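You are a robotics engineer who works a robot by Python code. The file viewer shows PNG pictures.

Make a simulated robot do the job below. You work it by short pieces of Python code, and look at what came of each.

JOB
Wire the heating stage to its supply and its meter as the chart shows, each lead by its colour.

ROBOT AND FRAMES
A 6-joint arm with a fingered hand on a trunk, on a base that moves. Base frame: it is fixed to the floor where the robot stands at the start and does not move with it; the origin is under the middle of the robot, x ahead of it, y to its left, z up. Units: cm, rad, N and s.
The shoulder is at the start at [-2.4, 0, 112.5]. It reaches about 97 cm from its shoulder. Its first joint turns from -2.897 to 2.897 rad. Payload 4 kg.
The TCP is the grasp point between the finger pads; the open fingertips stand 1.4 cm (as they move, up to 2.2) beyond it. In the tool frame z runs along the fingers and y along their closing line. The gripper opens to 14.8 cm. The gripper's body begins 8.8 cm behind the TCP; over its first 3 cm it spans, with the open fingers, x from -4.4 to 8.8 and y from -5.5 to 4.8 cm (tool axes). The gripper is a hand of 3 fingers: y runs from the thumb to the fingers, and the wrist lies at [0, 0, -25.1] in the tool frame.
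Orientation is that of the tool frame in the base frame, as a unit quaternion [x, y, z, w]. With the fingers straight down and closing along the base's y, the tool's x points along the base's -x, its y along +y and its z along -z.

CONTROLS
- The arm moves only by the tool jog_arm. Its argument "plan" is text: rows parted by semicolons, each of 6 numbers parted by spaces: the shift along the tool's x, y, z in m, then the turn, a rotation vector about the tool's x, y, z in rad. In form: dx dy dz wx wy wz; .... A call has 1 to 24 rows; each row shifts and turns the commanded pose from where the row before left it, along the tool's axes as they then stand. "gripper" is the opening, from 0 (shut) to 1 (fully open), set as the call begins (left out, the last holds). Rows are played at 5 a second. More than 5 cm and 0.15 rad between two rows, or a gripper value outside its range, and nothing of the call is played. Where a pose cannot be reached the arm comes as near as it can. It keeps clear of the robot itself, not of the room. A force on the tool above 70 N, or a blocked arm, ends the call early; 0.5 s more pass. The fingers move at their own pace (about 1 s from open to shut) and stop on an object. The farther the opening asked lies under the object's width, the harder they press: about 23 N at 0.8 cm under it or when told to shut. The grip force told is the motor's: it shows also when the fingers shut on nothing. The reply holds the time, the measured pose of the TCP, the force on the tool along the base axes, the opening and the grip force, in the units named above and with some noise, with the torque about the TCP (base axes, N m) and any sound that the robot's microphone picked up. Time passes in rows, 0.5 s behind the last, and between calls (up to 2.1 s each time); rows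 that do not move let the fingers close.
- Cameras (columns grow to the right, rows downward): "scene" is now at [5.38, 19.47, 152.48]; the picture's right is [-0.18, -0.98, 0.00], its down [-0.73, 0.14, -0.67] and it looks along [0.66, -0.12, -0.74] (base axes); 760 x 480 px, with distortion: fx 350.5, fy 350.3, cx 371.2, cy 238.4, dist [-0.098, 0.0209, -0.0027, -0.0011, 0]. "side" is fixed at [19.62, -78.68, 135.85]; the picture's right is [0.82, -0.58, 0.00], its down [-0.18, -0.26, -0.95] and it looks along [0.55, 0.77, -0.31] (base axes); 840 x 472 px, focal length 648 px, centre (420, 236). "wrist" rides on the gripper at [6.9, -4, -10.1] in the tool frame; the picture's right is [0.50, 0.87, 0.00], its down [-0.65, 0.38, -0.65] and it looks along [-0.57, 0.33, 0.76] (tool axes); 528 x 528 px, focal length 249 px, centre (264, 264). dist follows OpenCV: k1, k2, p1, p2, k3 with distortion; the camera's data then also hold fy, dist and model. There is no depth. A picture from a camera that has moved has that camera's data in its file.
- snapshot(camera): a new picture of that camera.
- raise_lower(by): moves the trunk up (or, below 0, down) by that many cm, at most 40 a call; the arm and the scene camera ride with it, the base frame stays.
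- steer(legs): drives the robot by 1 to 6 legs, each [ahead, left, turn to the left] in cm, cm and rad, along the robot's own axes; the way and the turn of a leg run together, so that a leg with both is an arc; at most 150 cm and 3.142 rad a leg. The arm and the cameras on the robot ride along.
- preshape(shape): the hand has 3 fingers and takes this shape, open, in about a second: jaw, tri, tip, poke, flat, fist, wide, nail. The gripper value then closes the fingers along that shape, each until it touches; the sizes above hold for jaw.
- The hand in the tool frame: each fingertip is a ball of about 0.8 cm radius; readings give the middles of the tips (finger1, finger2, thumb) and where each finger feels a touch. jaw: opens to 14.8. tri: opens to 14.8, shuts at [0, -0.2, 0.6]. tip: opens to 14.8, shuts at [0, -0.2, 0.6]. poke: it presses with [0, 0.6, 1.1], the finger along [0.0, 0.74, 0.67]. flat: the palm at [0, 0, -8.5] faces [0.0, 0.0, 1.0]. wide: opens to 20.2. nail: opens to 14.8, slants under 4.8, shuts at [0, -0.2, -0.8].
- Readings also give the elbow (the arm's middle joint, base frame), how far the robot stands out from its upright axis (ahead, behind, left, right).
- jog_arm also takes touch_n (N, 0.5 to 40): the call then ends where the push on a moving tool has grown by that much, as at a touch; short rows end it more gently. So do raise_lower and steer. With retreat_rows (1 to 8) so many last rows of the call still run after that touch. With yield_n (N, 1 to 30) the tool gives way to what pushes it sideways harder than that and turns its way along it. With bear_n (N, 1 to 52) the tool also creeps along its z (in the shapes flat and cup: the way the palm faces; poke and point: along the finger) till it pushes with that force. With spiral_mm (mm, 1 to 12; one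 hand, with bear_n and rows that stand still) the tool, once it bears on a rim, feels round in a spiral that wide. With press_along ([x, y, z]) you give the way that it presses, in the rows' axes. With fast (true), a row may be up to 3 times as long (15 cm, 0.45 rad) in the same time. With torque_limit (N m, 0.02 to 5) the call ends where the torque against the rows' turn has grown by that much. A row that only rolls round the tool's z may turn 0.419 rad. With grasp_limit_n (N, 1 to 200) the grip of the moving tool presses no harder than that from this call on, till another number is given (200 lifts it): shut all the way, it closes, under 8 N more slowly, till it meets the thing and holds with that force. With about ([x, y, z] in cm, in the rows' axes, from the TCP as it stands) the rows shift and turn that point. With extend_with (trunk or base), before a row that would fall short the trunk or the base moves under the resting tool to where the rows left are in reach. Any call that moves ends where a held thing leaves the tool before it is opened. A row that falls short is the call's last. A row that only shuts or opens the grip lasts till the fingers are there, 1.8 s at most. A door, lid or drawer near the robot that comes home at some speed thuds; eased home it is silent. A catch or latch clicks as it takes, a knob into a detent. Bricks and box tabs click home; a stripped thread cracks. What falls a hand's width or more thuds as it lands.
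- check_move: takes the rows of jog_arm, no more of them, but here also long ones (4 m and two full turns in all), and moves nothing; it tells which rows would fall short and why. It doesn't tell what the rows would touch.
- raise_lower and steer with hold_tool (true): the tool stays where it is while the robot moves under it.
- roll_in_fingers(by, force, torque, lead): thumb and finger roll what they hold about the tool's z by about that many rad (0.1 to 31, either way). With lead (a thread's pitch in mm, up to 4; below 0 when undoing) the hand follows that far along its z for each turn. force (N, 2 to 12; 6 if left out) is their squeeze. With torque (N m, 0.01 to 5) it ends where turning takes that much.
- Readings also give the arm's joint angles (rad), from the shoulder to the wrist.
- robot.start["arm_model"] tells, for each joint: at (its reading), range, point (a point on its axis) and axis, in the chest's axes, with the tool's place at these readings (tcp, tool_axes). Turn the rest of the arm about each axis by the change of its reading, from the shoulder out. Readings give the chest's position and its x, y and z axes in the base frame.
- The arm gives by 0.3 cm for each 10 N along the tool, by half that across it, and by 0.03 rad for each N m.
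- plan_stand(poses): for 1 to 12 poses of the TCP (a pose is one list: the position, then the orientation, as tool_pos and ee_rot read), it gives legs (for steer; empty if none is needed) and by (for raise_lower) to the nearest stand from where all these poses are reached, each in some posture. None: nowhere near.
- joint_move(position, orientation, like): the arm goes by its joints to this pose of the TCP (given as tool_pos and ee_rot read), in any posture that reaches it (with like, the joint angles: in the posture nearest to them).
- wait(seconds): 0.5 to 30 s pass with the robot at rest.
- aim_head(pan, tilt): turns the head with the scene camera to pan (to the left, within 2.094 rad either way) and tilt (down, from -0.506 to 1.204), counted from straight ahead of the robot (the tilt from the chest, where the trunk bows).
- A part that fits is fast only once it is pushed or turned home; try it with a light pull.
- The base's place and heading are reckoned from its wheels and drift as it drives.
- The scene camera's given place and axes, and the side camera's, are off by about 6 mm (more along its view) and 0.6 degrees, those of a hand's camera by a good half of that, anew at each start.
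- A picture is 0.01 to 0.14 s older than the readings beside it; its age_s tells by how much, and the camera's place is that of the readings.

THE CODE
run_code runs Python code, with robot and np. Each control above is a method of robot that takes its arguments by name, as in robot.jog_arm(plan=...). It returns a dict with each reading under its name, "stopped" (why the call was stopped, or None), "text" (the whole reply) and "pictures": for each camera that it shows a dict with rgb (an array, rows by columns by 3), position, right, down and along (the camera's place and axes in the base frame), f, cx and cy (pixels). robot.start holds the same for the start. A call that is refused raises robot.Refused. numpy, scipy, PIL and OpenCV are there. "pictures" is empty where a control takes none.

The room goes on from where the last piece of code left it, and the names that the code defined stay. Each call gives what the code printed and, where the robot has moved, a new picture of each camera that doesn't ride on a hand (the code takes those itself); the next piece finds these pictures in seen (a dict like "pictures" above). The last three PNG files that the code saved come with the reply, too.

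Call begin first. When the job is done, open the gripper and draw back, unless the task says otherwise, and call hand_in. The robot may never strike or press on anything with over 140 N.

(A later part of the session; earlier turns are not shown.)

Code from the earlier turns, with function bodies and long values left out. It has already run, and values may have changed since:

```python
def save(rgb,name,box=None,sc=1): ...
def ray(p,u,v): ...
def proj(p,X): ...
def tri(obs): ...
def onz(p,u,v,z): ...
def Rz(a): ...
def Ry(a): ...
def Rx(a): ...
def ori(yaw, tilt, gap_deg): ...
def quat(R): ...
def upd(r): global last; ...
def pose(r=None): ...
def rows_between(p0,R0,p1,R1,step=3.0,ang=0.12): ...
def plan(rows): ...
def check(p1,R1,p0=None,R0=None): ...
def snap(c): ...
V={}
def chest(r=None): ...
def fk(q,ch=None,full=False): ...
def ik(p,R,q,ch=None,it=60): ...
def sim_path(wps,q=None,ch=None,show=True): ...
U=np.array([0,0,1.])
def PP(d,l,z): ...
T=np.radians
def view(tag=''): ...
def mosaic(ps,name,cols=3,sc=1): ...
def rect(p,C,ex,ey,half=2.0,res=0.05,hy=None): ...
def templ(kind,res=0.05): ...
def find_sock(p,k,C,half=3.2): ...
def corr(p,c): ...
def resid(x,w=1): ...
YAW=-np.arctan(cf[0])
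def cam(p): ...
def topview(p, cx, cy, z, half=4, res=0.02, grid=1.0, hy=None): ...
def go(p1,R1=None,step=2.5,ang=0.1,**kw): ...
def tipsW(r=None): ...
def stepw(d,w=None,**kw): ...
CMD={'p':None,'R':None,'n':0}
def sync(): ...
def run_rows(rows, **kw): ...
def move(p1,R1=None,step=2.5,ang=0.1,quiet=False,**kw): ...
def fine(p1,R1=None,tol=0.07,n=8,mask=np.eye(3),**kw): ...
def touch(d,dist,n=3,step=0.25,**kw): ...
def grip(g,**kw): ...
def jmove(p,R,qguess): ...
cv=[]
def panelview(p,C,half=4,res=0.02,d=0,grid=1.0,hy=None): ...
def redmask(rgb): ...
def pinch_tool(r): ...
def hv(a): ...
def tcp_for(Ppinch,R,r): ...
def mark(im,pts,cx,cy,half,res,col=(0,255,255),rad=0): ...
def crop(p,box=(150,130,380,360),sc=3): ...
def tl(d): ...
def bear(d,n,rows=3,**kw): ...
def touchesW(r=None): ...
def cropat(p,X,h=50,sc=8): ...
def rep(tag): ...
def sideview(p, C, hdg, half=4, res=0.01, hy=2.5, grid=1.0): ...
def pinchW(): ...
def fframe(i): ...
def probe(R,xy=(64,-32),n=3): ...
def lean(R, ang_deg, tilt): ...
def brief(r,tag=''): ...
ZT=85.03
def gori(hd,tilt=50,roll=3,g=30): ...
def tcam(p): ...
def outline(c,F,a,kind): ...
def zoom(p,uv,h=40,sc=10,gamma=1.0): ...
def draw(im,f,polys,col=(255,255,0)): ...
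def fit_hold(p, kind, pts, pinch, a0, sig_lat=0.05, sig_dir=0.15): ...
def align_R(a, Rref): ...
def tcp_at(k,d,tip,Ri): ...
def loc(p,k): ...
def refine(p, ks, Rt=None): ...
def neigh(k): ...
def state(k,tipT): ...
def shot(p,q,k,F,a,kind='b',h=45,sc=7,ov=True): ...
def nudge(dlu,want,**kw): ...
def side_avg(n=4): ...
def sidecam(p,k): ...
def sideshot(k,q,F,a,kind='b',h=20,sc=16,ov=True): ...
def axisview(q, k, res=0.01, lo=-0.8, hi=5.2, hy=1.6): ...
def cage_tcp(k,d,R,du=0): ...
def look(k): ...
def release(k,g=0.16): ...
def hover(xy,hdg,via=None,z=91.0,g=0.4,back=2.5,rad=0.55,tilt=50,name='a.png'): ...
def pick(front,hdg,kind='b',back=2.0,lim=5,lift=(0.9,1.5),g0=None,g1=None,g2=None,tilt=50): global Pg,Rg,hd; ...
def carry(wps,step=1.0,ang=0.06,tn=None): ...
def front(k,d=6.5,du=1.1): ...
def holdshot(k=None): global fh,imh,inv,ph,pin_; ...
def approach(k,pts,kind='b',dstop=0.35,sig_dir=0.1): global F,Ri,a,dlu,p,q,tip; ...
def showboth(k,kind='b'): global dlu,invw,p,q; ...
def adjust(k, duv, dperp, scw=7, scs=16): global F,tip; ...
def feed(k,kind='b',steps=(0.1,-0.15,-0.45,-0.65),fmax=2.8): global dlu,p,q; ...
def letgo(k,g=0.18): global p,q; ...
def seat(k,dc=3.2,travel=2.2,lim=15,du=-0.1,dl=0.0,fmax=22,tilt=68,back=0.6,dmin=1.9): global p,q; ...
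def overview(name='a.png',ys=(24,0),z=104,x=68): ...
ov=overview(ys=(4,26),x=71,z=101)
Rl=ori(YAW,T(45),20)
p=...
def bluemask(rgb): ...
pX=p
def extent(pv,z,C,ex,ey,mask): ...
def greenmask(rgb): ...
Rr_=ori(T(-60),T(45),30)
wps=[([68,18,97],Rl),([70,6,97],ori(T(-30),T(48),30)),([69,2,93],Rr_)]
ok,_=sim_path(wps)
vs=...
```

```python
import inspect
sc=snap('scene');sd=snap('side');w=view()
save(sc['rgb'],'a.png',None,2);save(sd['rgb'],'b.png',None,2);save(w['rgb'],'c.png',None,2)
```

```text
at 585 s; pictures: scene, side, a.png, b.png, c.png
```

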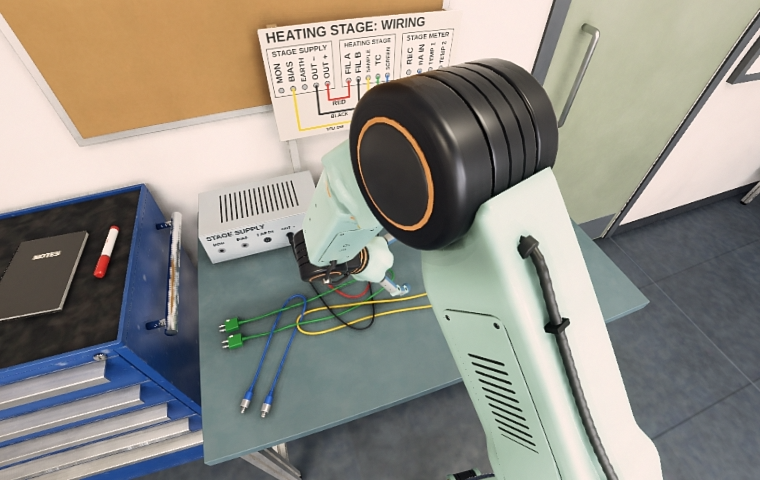

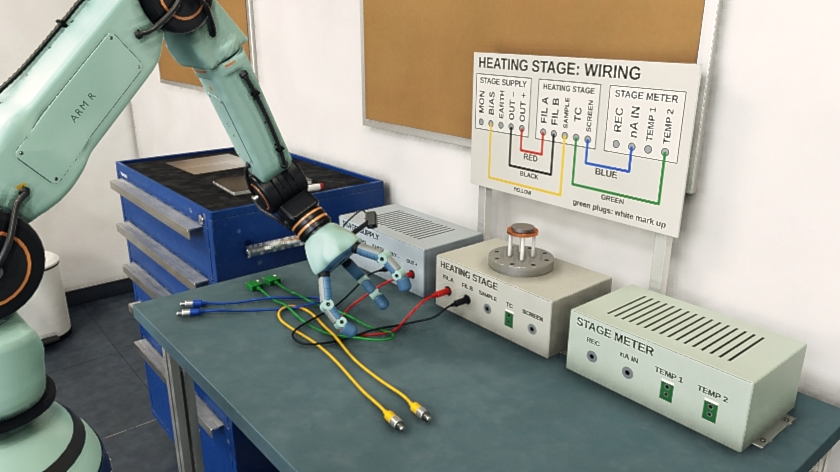

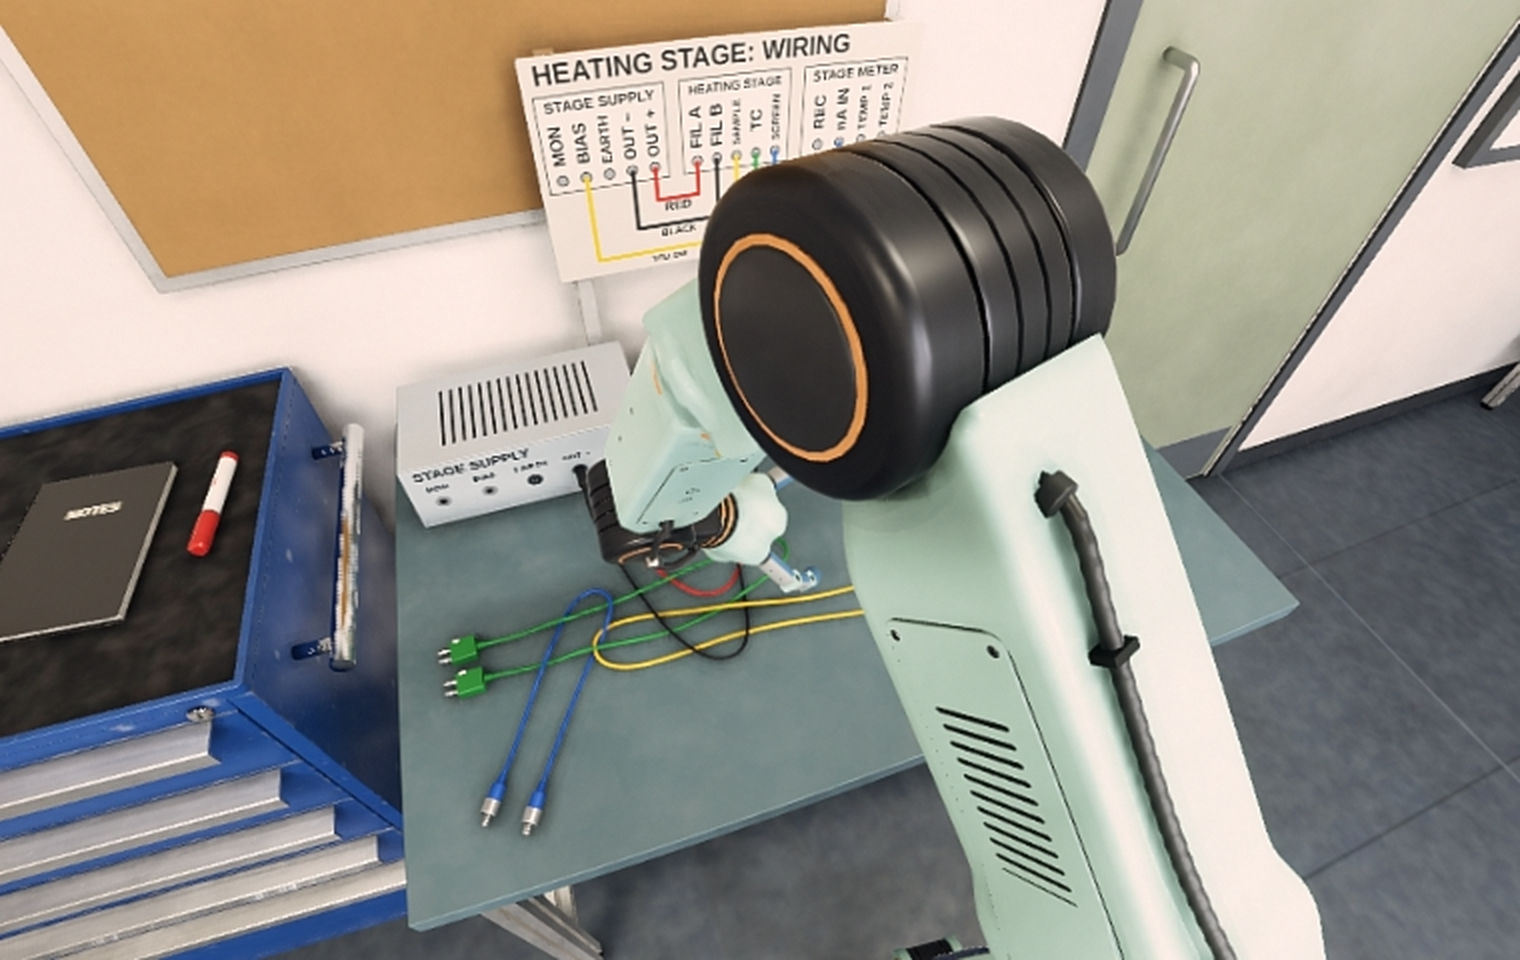

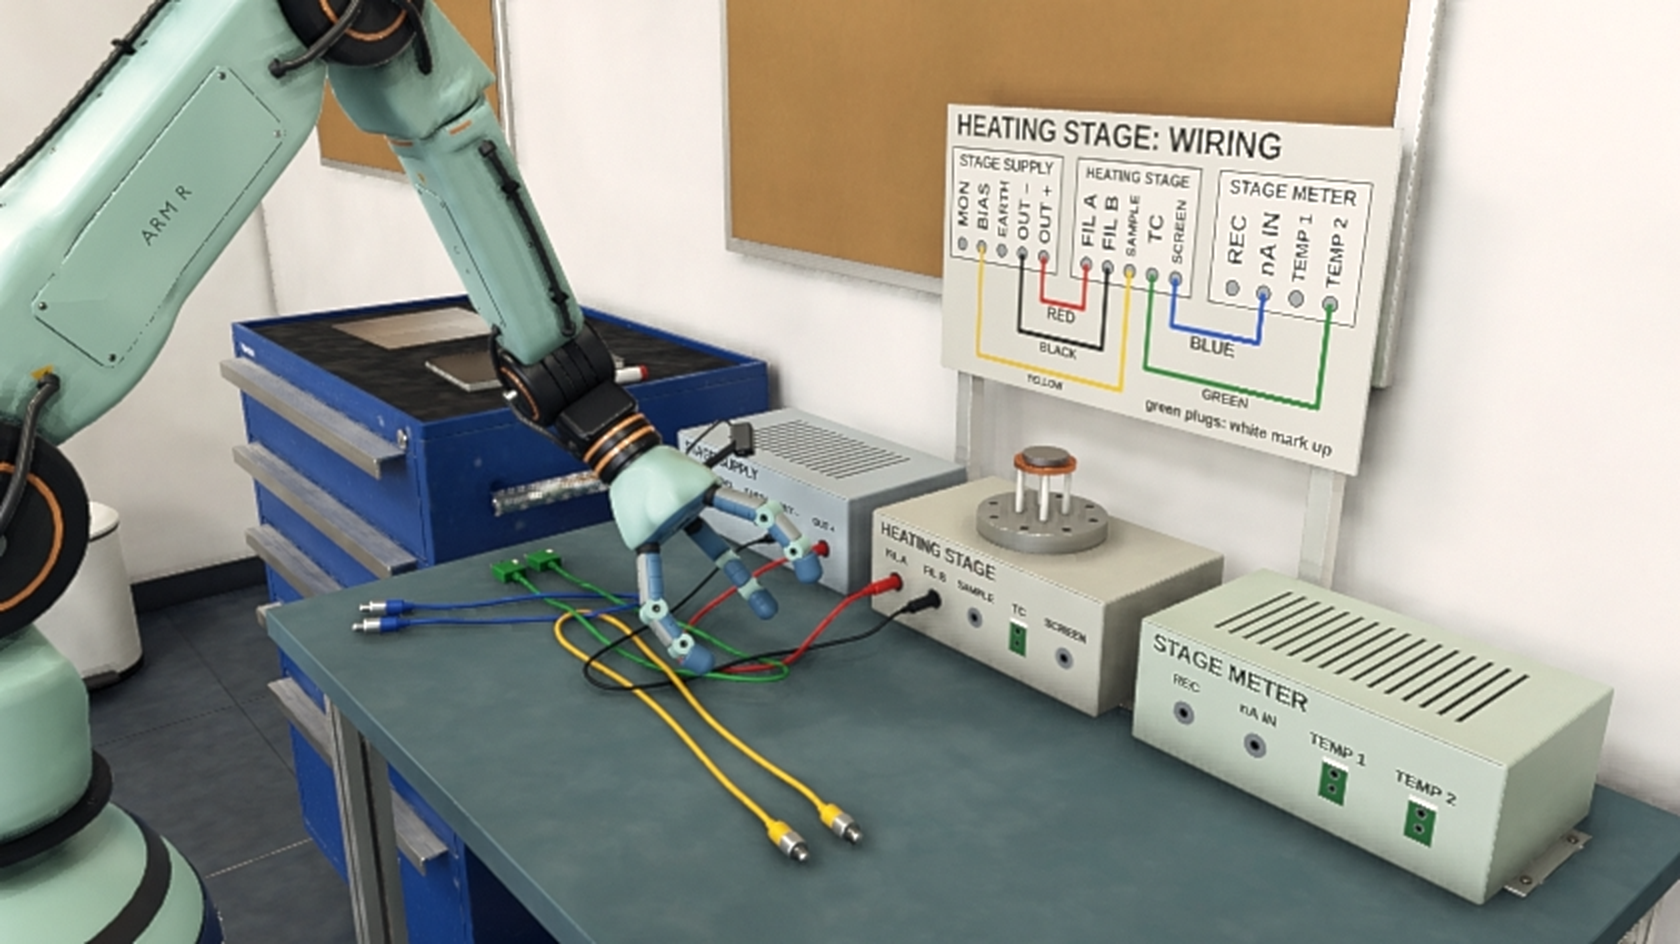

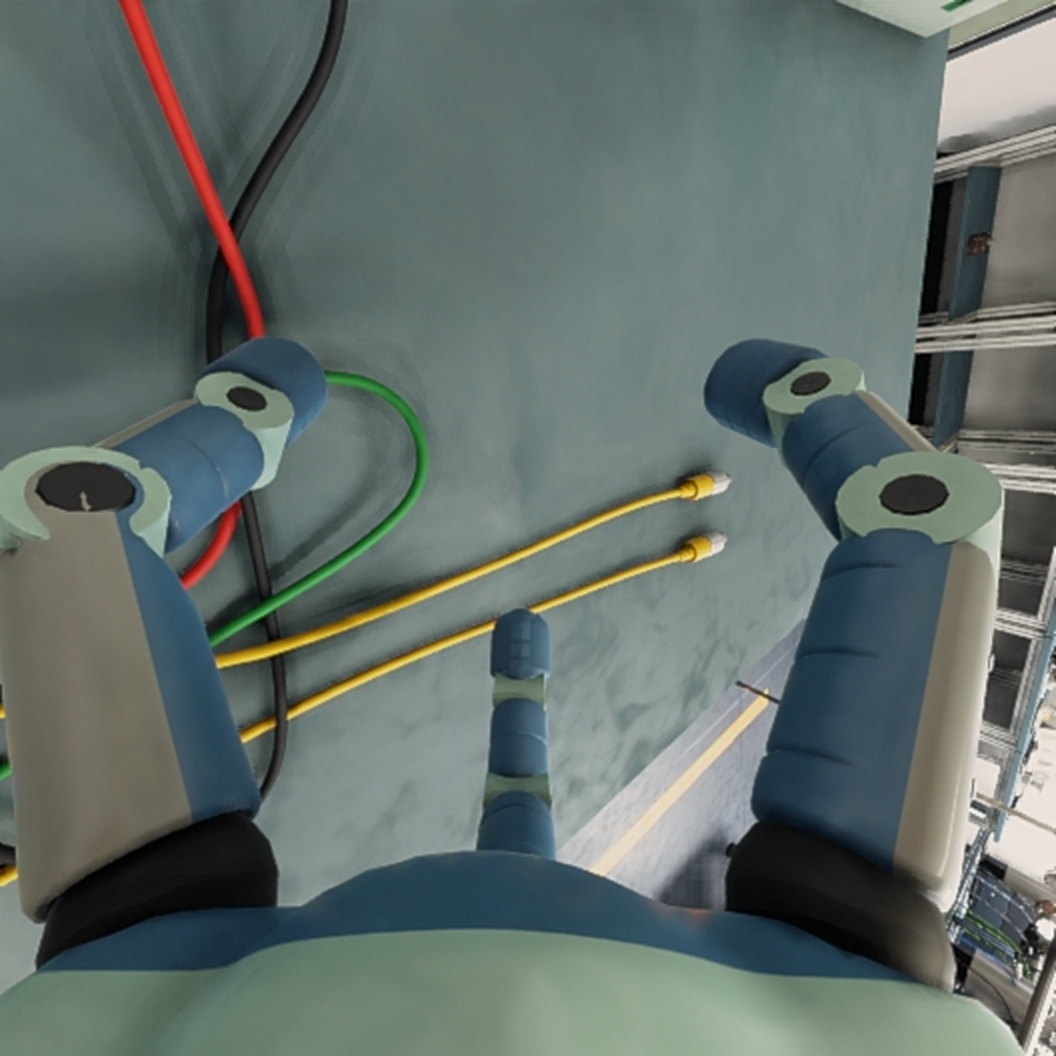

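```python
ok,_=sim_path([(np.array([70,1.3,89.]),gori(0,50,0)),(np.array([70,1.3,86.5]),gori(0,50,0)),(np.array([70,-15,93]),gori(0,50,0)),(np.array([66,-42,93]),gori(0,50,0))])
if ok:
    move([70,1.3,92.5],gori(0,50,2),gripper=0.3)
    pick((70.2,1.3),0,kind='b',back=0,lim=8,g0=0.13,g1=0.08,g2=0.001,lift=(0.9,1.5))
    sd=snap('side');save(sd['rgb'],'a.png',(250,250,490,400),5)
```

```text
  -> [70.   1.3 89. ] q [-0.038  0.547  2.379  0.045 -0.791  1.036] min|j6| 0.71 margin 0.19 jump 0.11 e 0.0000
  -> [70.   1.3 86.5] q [-0.038  0.626  2.359  0.043 -0.85   1.039] min|j6| 0.82 margin 0.20 jump 0.04 e 0.0000
  -> [ 70. -15.  93.] q [ 0.424  0.466  2.298 -0.59  -0.674  1.292] min|j6| 0.67 margin 0.20 jump 0.06 e 0.0000
  -> [ 66. -42.  93.] q [ 0.962  0.714  1.782 -1.479 -0.769  1.835] min|j6| 0.68 margin 0.28 jump 0.05 e 0.0000
err 0.12/0.007 p [70.08, 1.33, 92.42] F [0.2, 0.0, -0.5] op 4.4 ff 0.0  
err 0.17/0.004 p [70.14, 1.29, 87.76] F [-0.1, -1.3, 0.5] op 1.96 ff 0.1  
down z 86.97 op 2.02 ff 0.0 F [0.34, 0.3, 2.82] 
    tips [[1.5, 0.9, 0.48], [-1.54, 0.88, 0.5], [0.07, -1.72, 0.61]] 
    touch [None, [-2.23, 0.73, 1.15], [-0.56, -1.96, 1.47]] 
    W [None, [70.14, -0.47, 84.97], [70.45, 2.69, 84.95]] tipz [88.    85.915 86.016]
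down z 86.60 op 0.77 ff 0.9 F [0.13, 2.36, 8.35] 
    tips [[1.04, 0.54, 0.5], [-0.88, 0.59, 0.48], [0.0, -1.04, 0.54]] 
    touch [None, [-1.59, 0.53, 1.02], [-0.46, -1.01, 1.37]] 
    W [None, [70.34, 0.03, 85.05], [70.73, 1.93, 85.05]] tipz [87.181 85.901 85.887]
closed z 86.49 op 0.66 ff 8.1 F [-0.25, 0.27, 5.65] 
    tips [[0.49, 0.31, 0.41], [-0.72, 0.54, 0.39], [0.02, -0.78, 0.44]] 
    touch [None, None, [-0.16, -0.59, 0.99]] 
    W [None, None, [70.67, 1.76, 85.54]] tipz [86.671 85.944 85.943]
lift z 87.27 op 0.39 ff 3.9 F [0.19, 0.14, -0.06] 
    tips [[0.6, 0.32, 0.54], [-0.83, 0.54, 0.54], [0.0, -0.87, 0.47]] 
    touch None 
    W [None, None, None] tipz [87.443 86.551 86.658]
lift z 88.71 op 0.26 ff 3.6 F [-0.32, -0.15, -0.36] 
    tips [[0.54, 0.32, 0.49], [-0.73, 0.36, 0.48], [0.01, -0.86, 0.64]] 
    touch None 
    W [None, None, None] tipz [88.874 88.034 87.999]
at 602 s; pictures: scene, side, b.png, a.png
```

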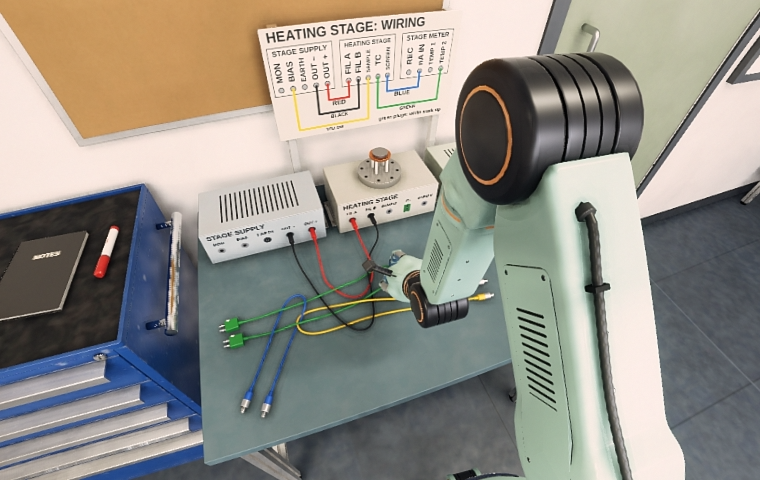

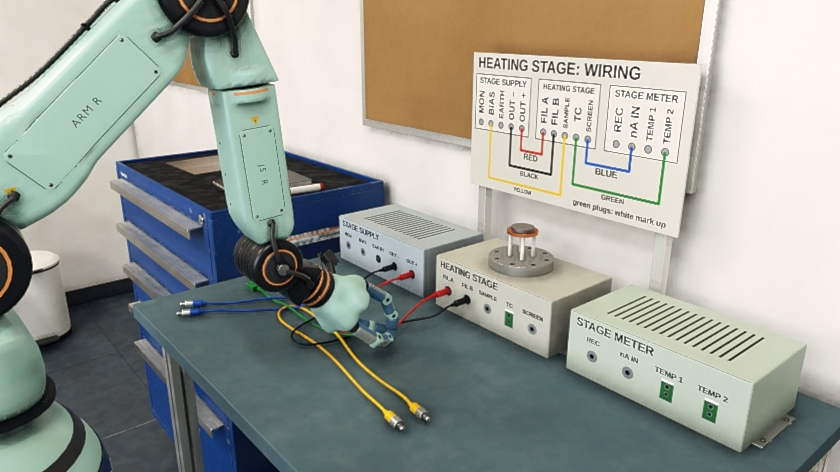

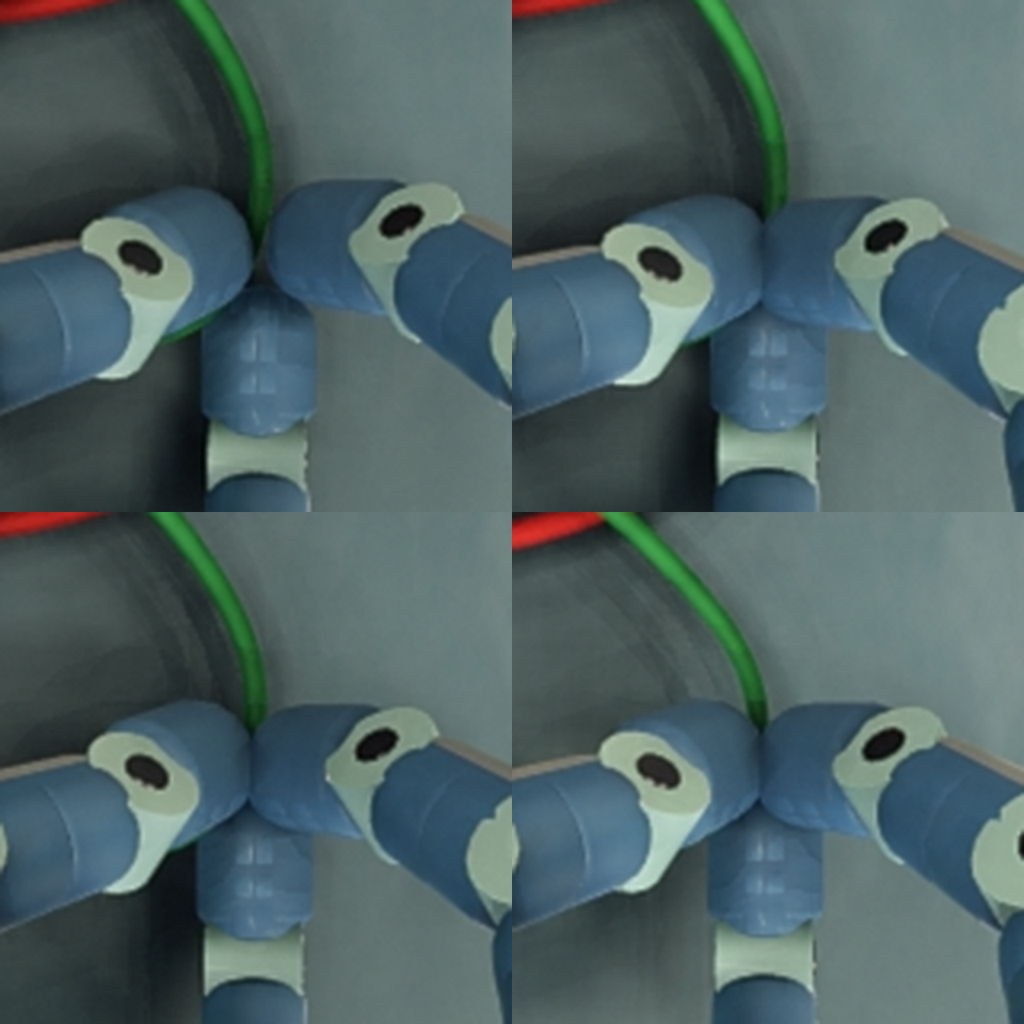

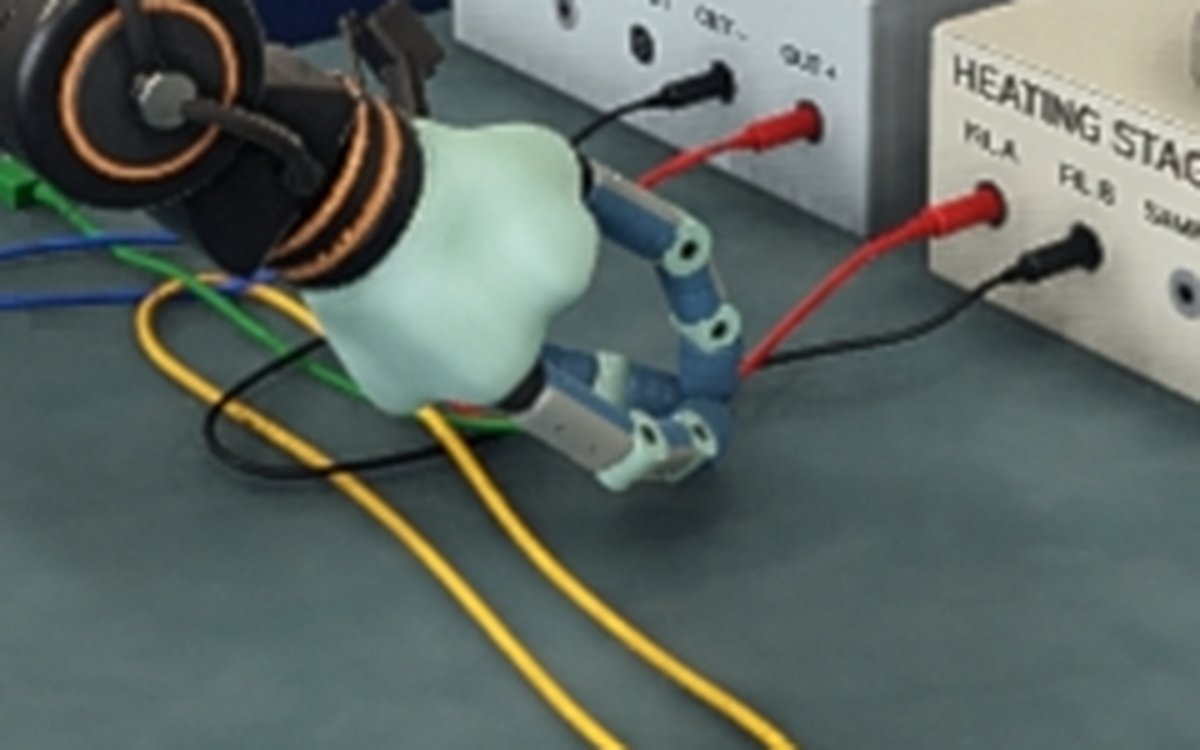

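```python
move(CMD['p']+U*1.5,step=0.5)
w1=view();sd=snap('side')
grip(0.35,grasp_limit_n=200)
w2=view()
mosaic([w1,w2],'a.png',2,1.4)
save(sd['rgb'],'b.png',(250,250,490,400),5)
save(topview(cam(w2),70,3,ZT+0.8,6,0.015),'c.png')
```

```text
err 0.19/0.001 p [70.09, 1.14, 90.28] F [-0.3, -0.1, 0.2] op 0.26 ff 3.5  
grip p [70.2, 1.12, 90.15] F [-0.8, -0.1, 0.1] op 5.0 ff 0.1  {'mean force': [-0.2, -0.2, -0.11]}
   tips [[2.9, 1.73, 0.63], [-2.92, 1.71, 0.62], [-0.02, -3.46, 0.65]]
at 605 s; pictures: scene, side, a.png, b.png, c.png
```

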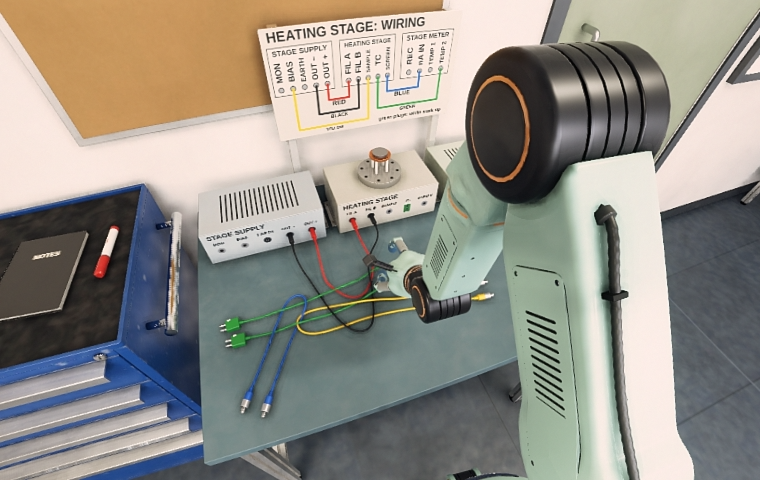

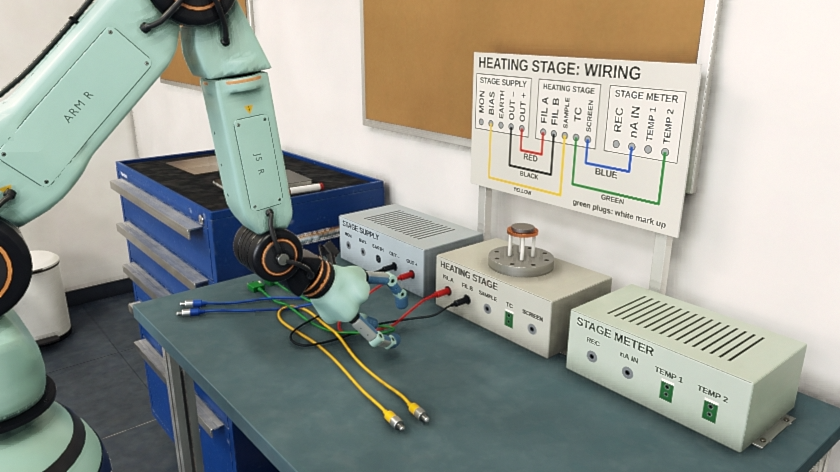

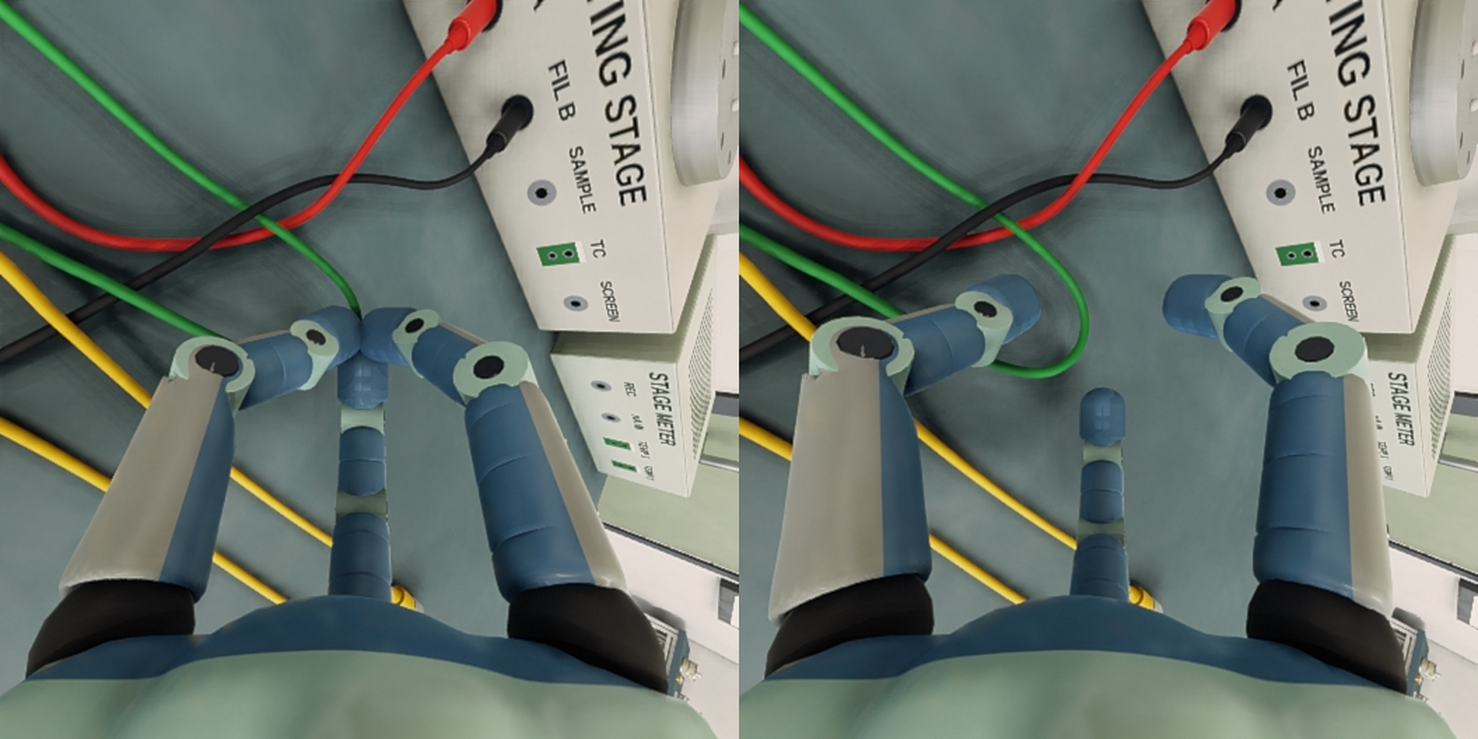

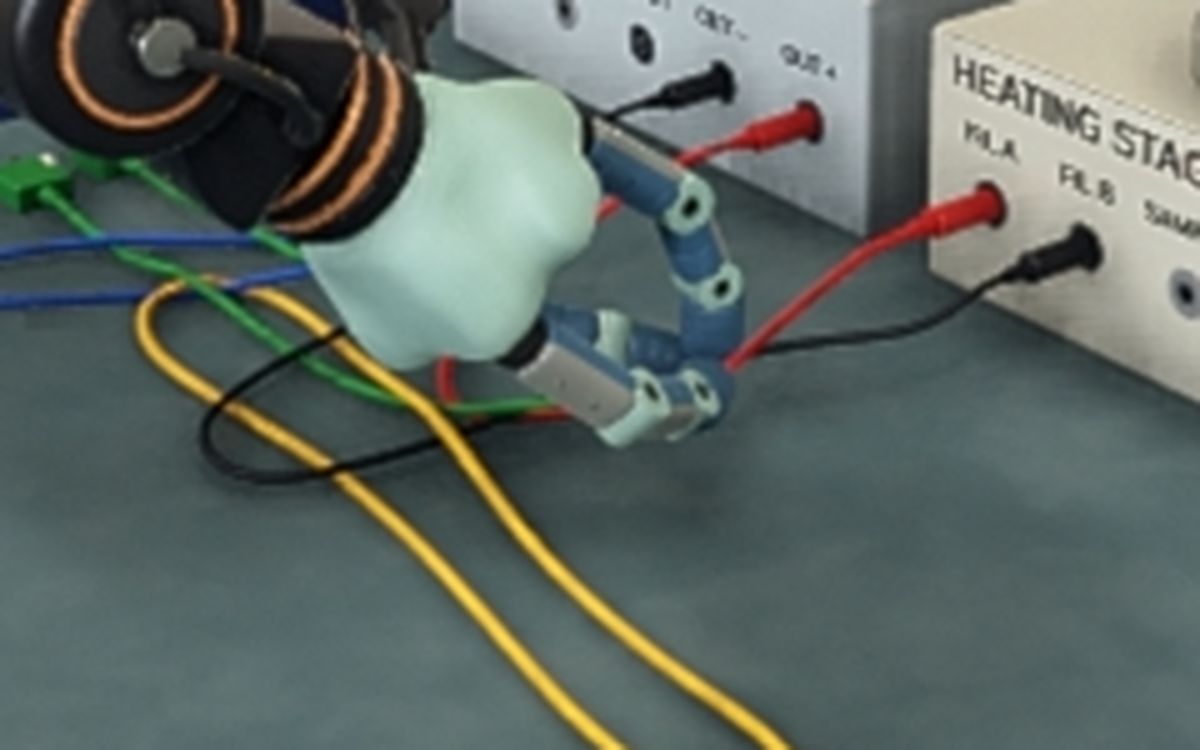

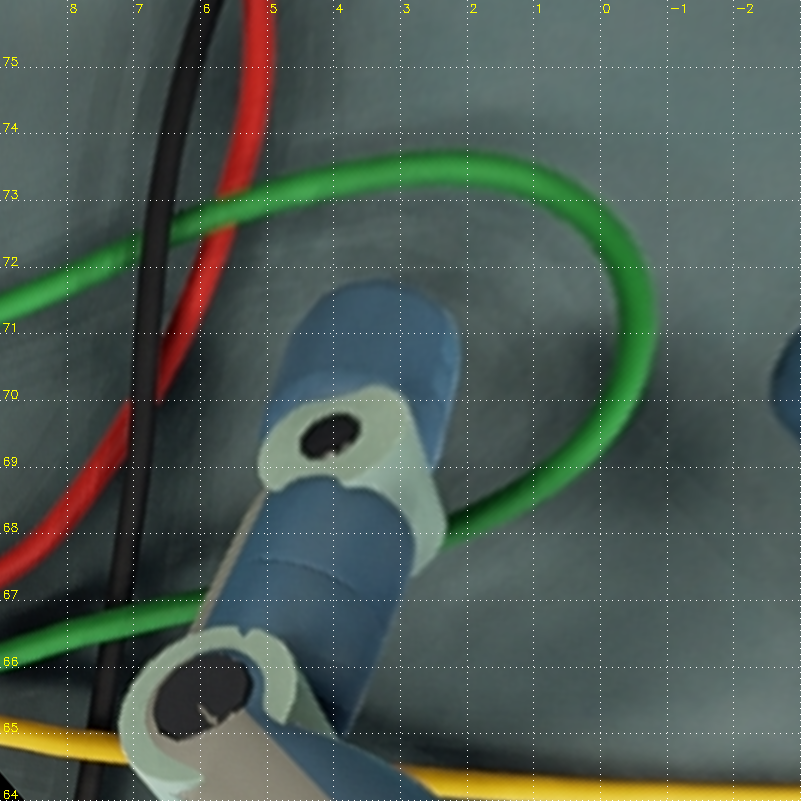

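```python
move([70.8,-0.4,90.3],gori(0,50,2),gripper=0.2)
pick((71.0,-0.4),0,kind='b',back=0,lim=8,g0=0.13,g1=0.08,g2=0.001,lift=(0.9,1.5))
grip(0.0,grasp_limit_n=15)
r=move(CMD['p']+np.array([0.3,-8,1.0]),step=0.5,touch_n=3)
w1=view();sd=snap('side');sc=snap('scene')
save(w1['rgb'],'a.png',None,1.4)
save(sd['rgb'],'b.png',(160,250,520,440),4)
save(sc['rgb'],'c.png',(200,230,450,430),5)
```

```text
err 0.19/0.005 p [70.87, -0.43, 90.13] F [0.0, -0.1, -0.2] op 3.16 ff 1.0  
err 0.07/0.005 p [70.95, -0.46, 87.56] F [-0.6, 0.0, -1.0] op 1.86 ff 0.1  
down z 86.99 op 1.96 ff 0.1 F [0.92, 0.35, 2.89] 
    tips [[1.51, 0.84, 0.54], [-1.51, 0.88, 0.53], [0.01, -1.68, 0.45]] 
    touch None 
    W [None, None, None] tipz [87.972 85.921 86.125]
down z 86.92 op 1.09 ff 0.1 F [-0.15, -1.18, 7.73] 
    tips [[1.19, 0.73, 0.6], [-1.04, 0.64, 0.59], [-0.07, -1.26, 0.6]] 
    touch None 
    W [None, None, None] tipz [87.608 86.053 86.049]
closed z 86.83 op 0.00 ff 8.0 F [-0.72, 1.71, 3.46] 
    tips [[0.61, 0.42, 0.88], [-0.6, 0.42, 0.78], [0.03, -0.5, 0.76]] 
    touch None 
    W [None, None, None] tipz [86.83  86.065 86.19 ]
lift z 87.50 op 0.00 ff 8.0 F [-0.13, 0.02, 0.14] 
    tips [[0.54, 0.43, 0.79], [-0.63, 0.41, 0.86], [-0.03, -0.58, 0.7]] 
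    touch None 
    W [None, None, None] tipz [87.511 86.66  86.829]
lift z 89.06 op 0.00 ff 8.0 F [-0.25, -0.22, -0.4] 
    tips [[0.59, 0.4, 0.77], [-0.58, 0.4, 0.65], [-0.03, -0.58, 0.7]] 
    touch None 
    W [None, None, None] tipz [89.108 88.386 88.388]
grip p [70.96, -0.37, 89.05] F [0.8, -0.1, -0.1] op 0.0 ff 15.6  {'mean force': [-0.3, -0.17, 0.25]}
   tips [[0.59, 0.4, 0.77], [-0.58, 0.4, 0.65], [-0.07, -0.53, 0.66]]
err 0.23/0.000 p [71.14, -8.36, 90.26] F [-0.1, 0.3, -0.2] op 0.0 ff 14.6
at 628 s; pictures: scene, side, a.png, b.png, c.png
```

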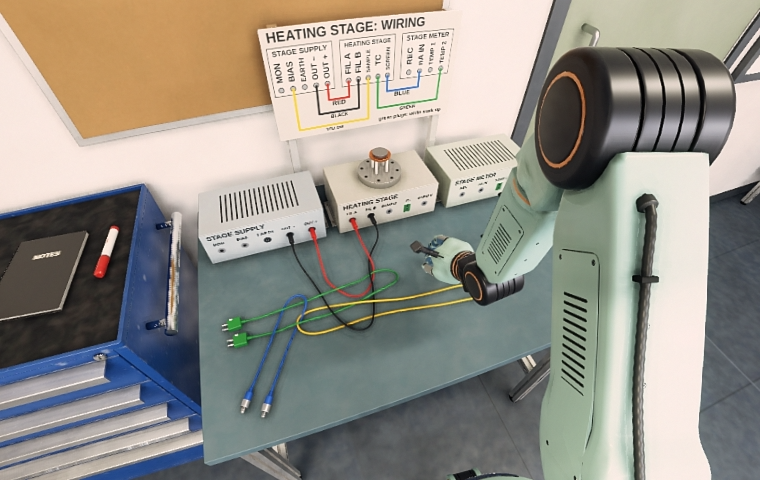

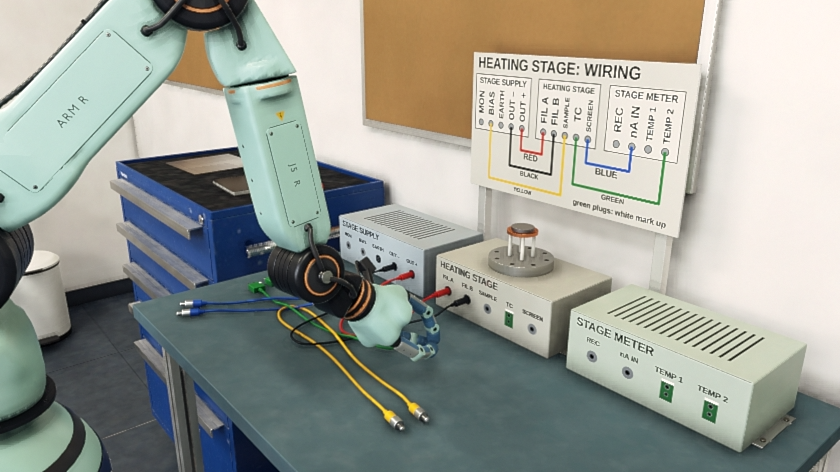

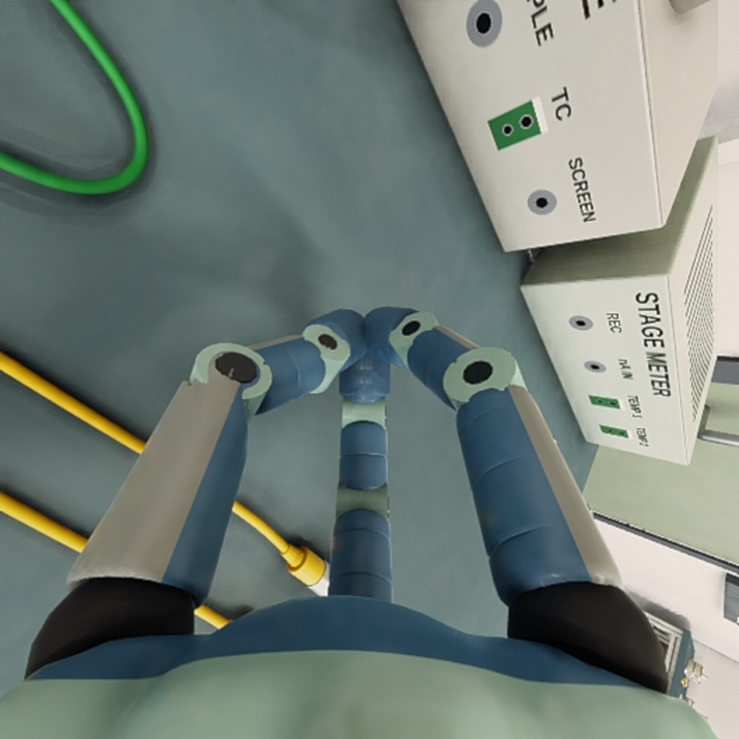

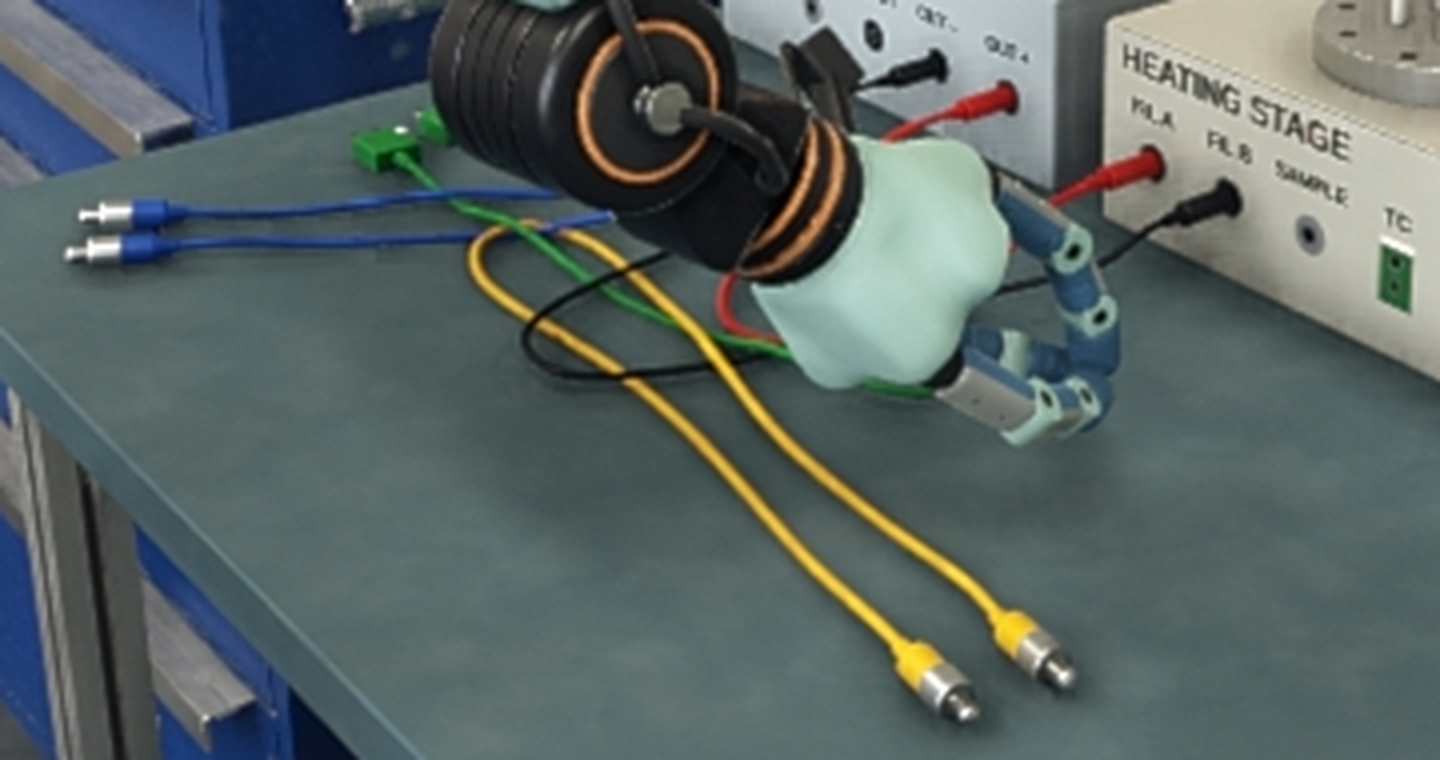

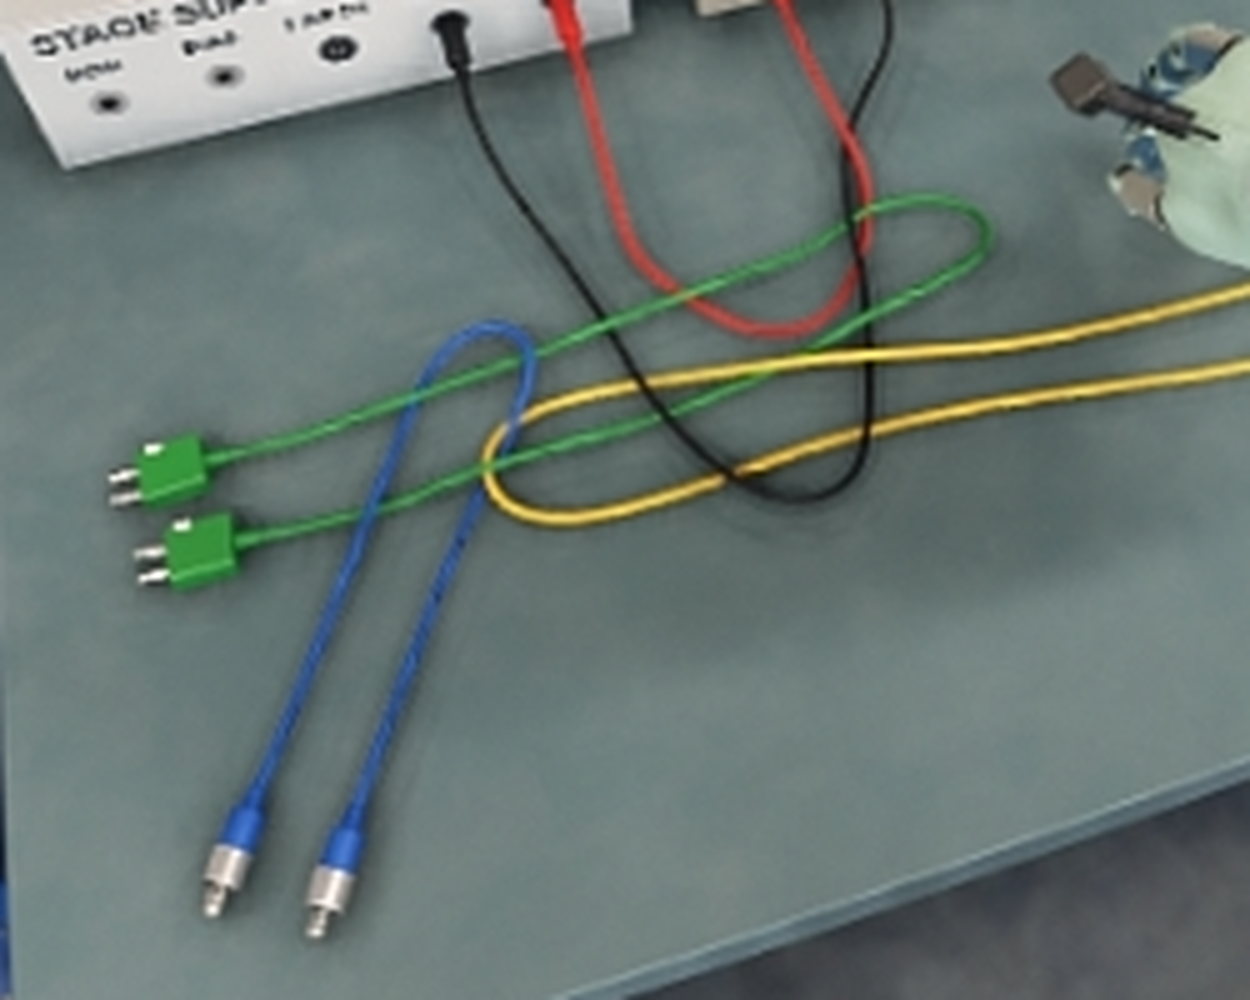

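```python
move([69,-8,93],gori(0,45,0),gripper=0.7,grasp_limit_n=200)
va=view()
move([69,-1,93],gori(T(-60),45,0))
vb=view()
ims=[]
for z in (0.25,0.7,1.2):
    A_=topview(cam(va),70.5,1,ZT+z,5,0.02);B_=topview(cam(vb),70.5,1,ZT+z,5,0.02)
    ims.append(((A_.astype(int)+B_)/2).astype(np.uint8))
mosaic(ims,'a.png',3)
print(cam(va)['position'],cam(vb)['position'])
```

```text
err 0.09/0.007 p [69.08, -8.04, 93.01] F [-0.9, 0.5, -0.1] op 9.86 ff 0.1  
err 0.14/0.002 p [69.07, -1.1, 93.06] F [-0.3, 0.7, 0.7] op 10.06 ff 0.2  
[ 64.789  -1.265 103.325] [ 72.85    5.996 103.245]
at 634 s; pictures: scene, side, a.png
```

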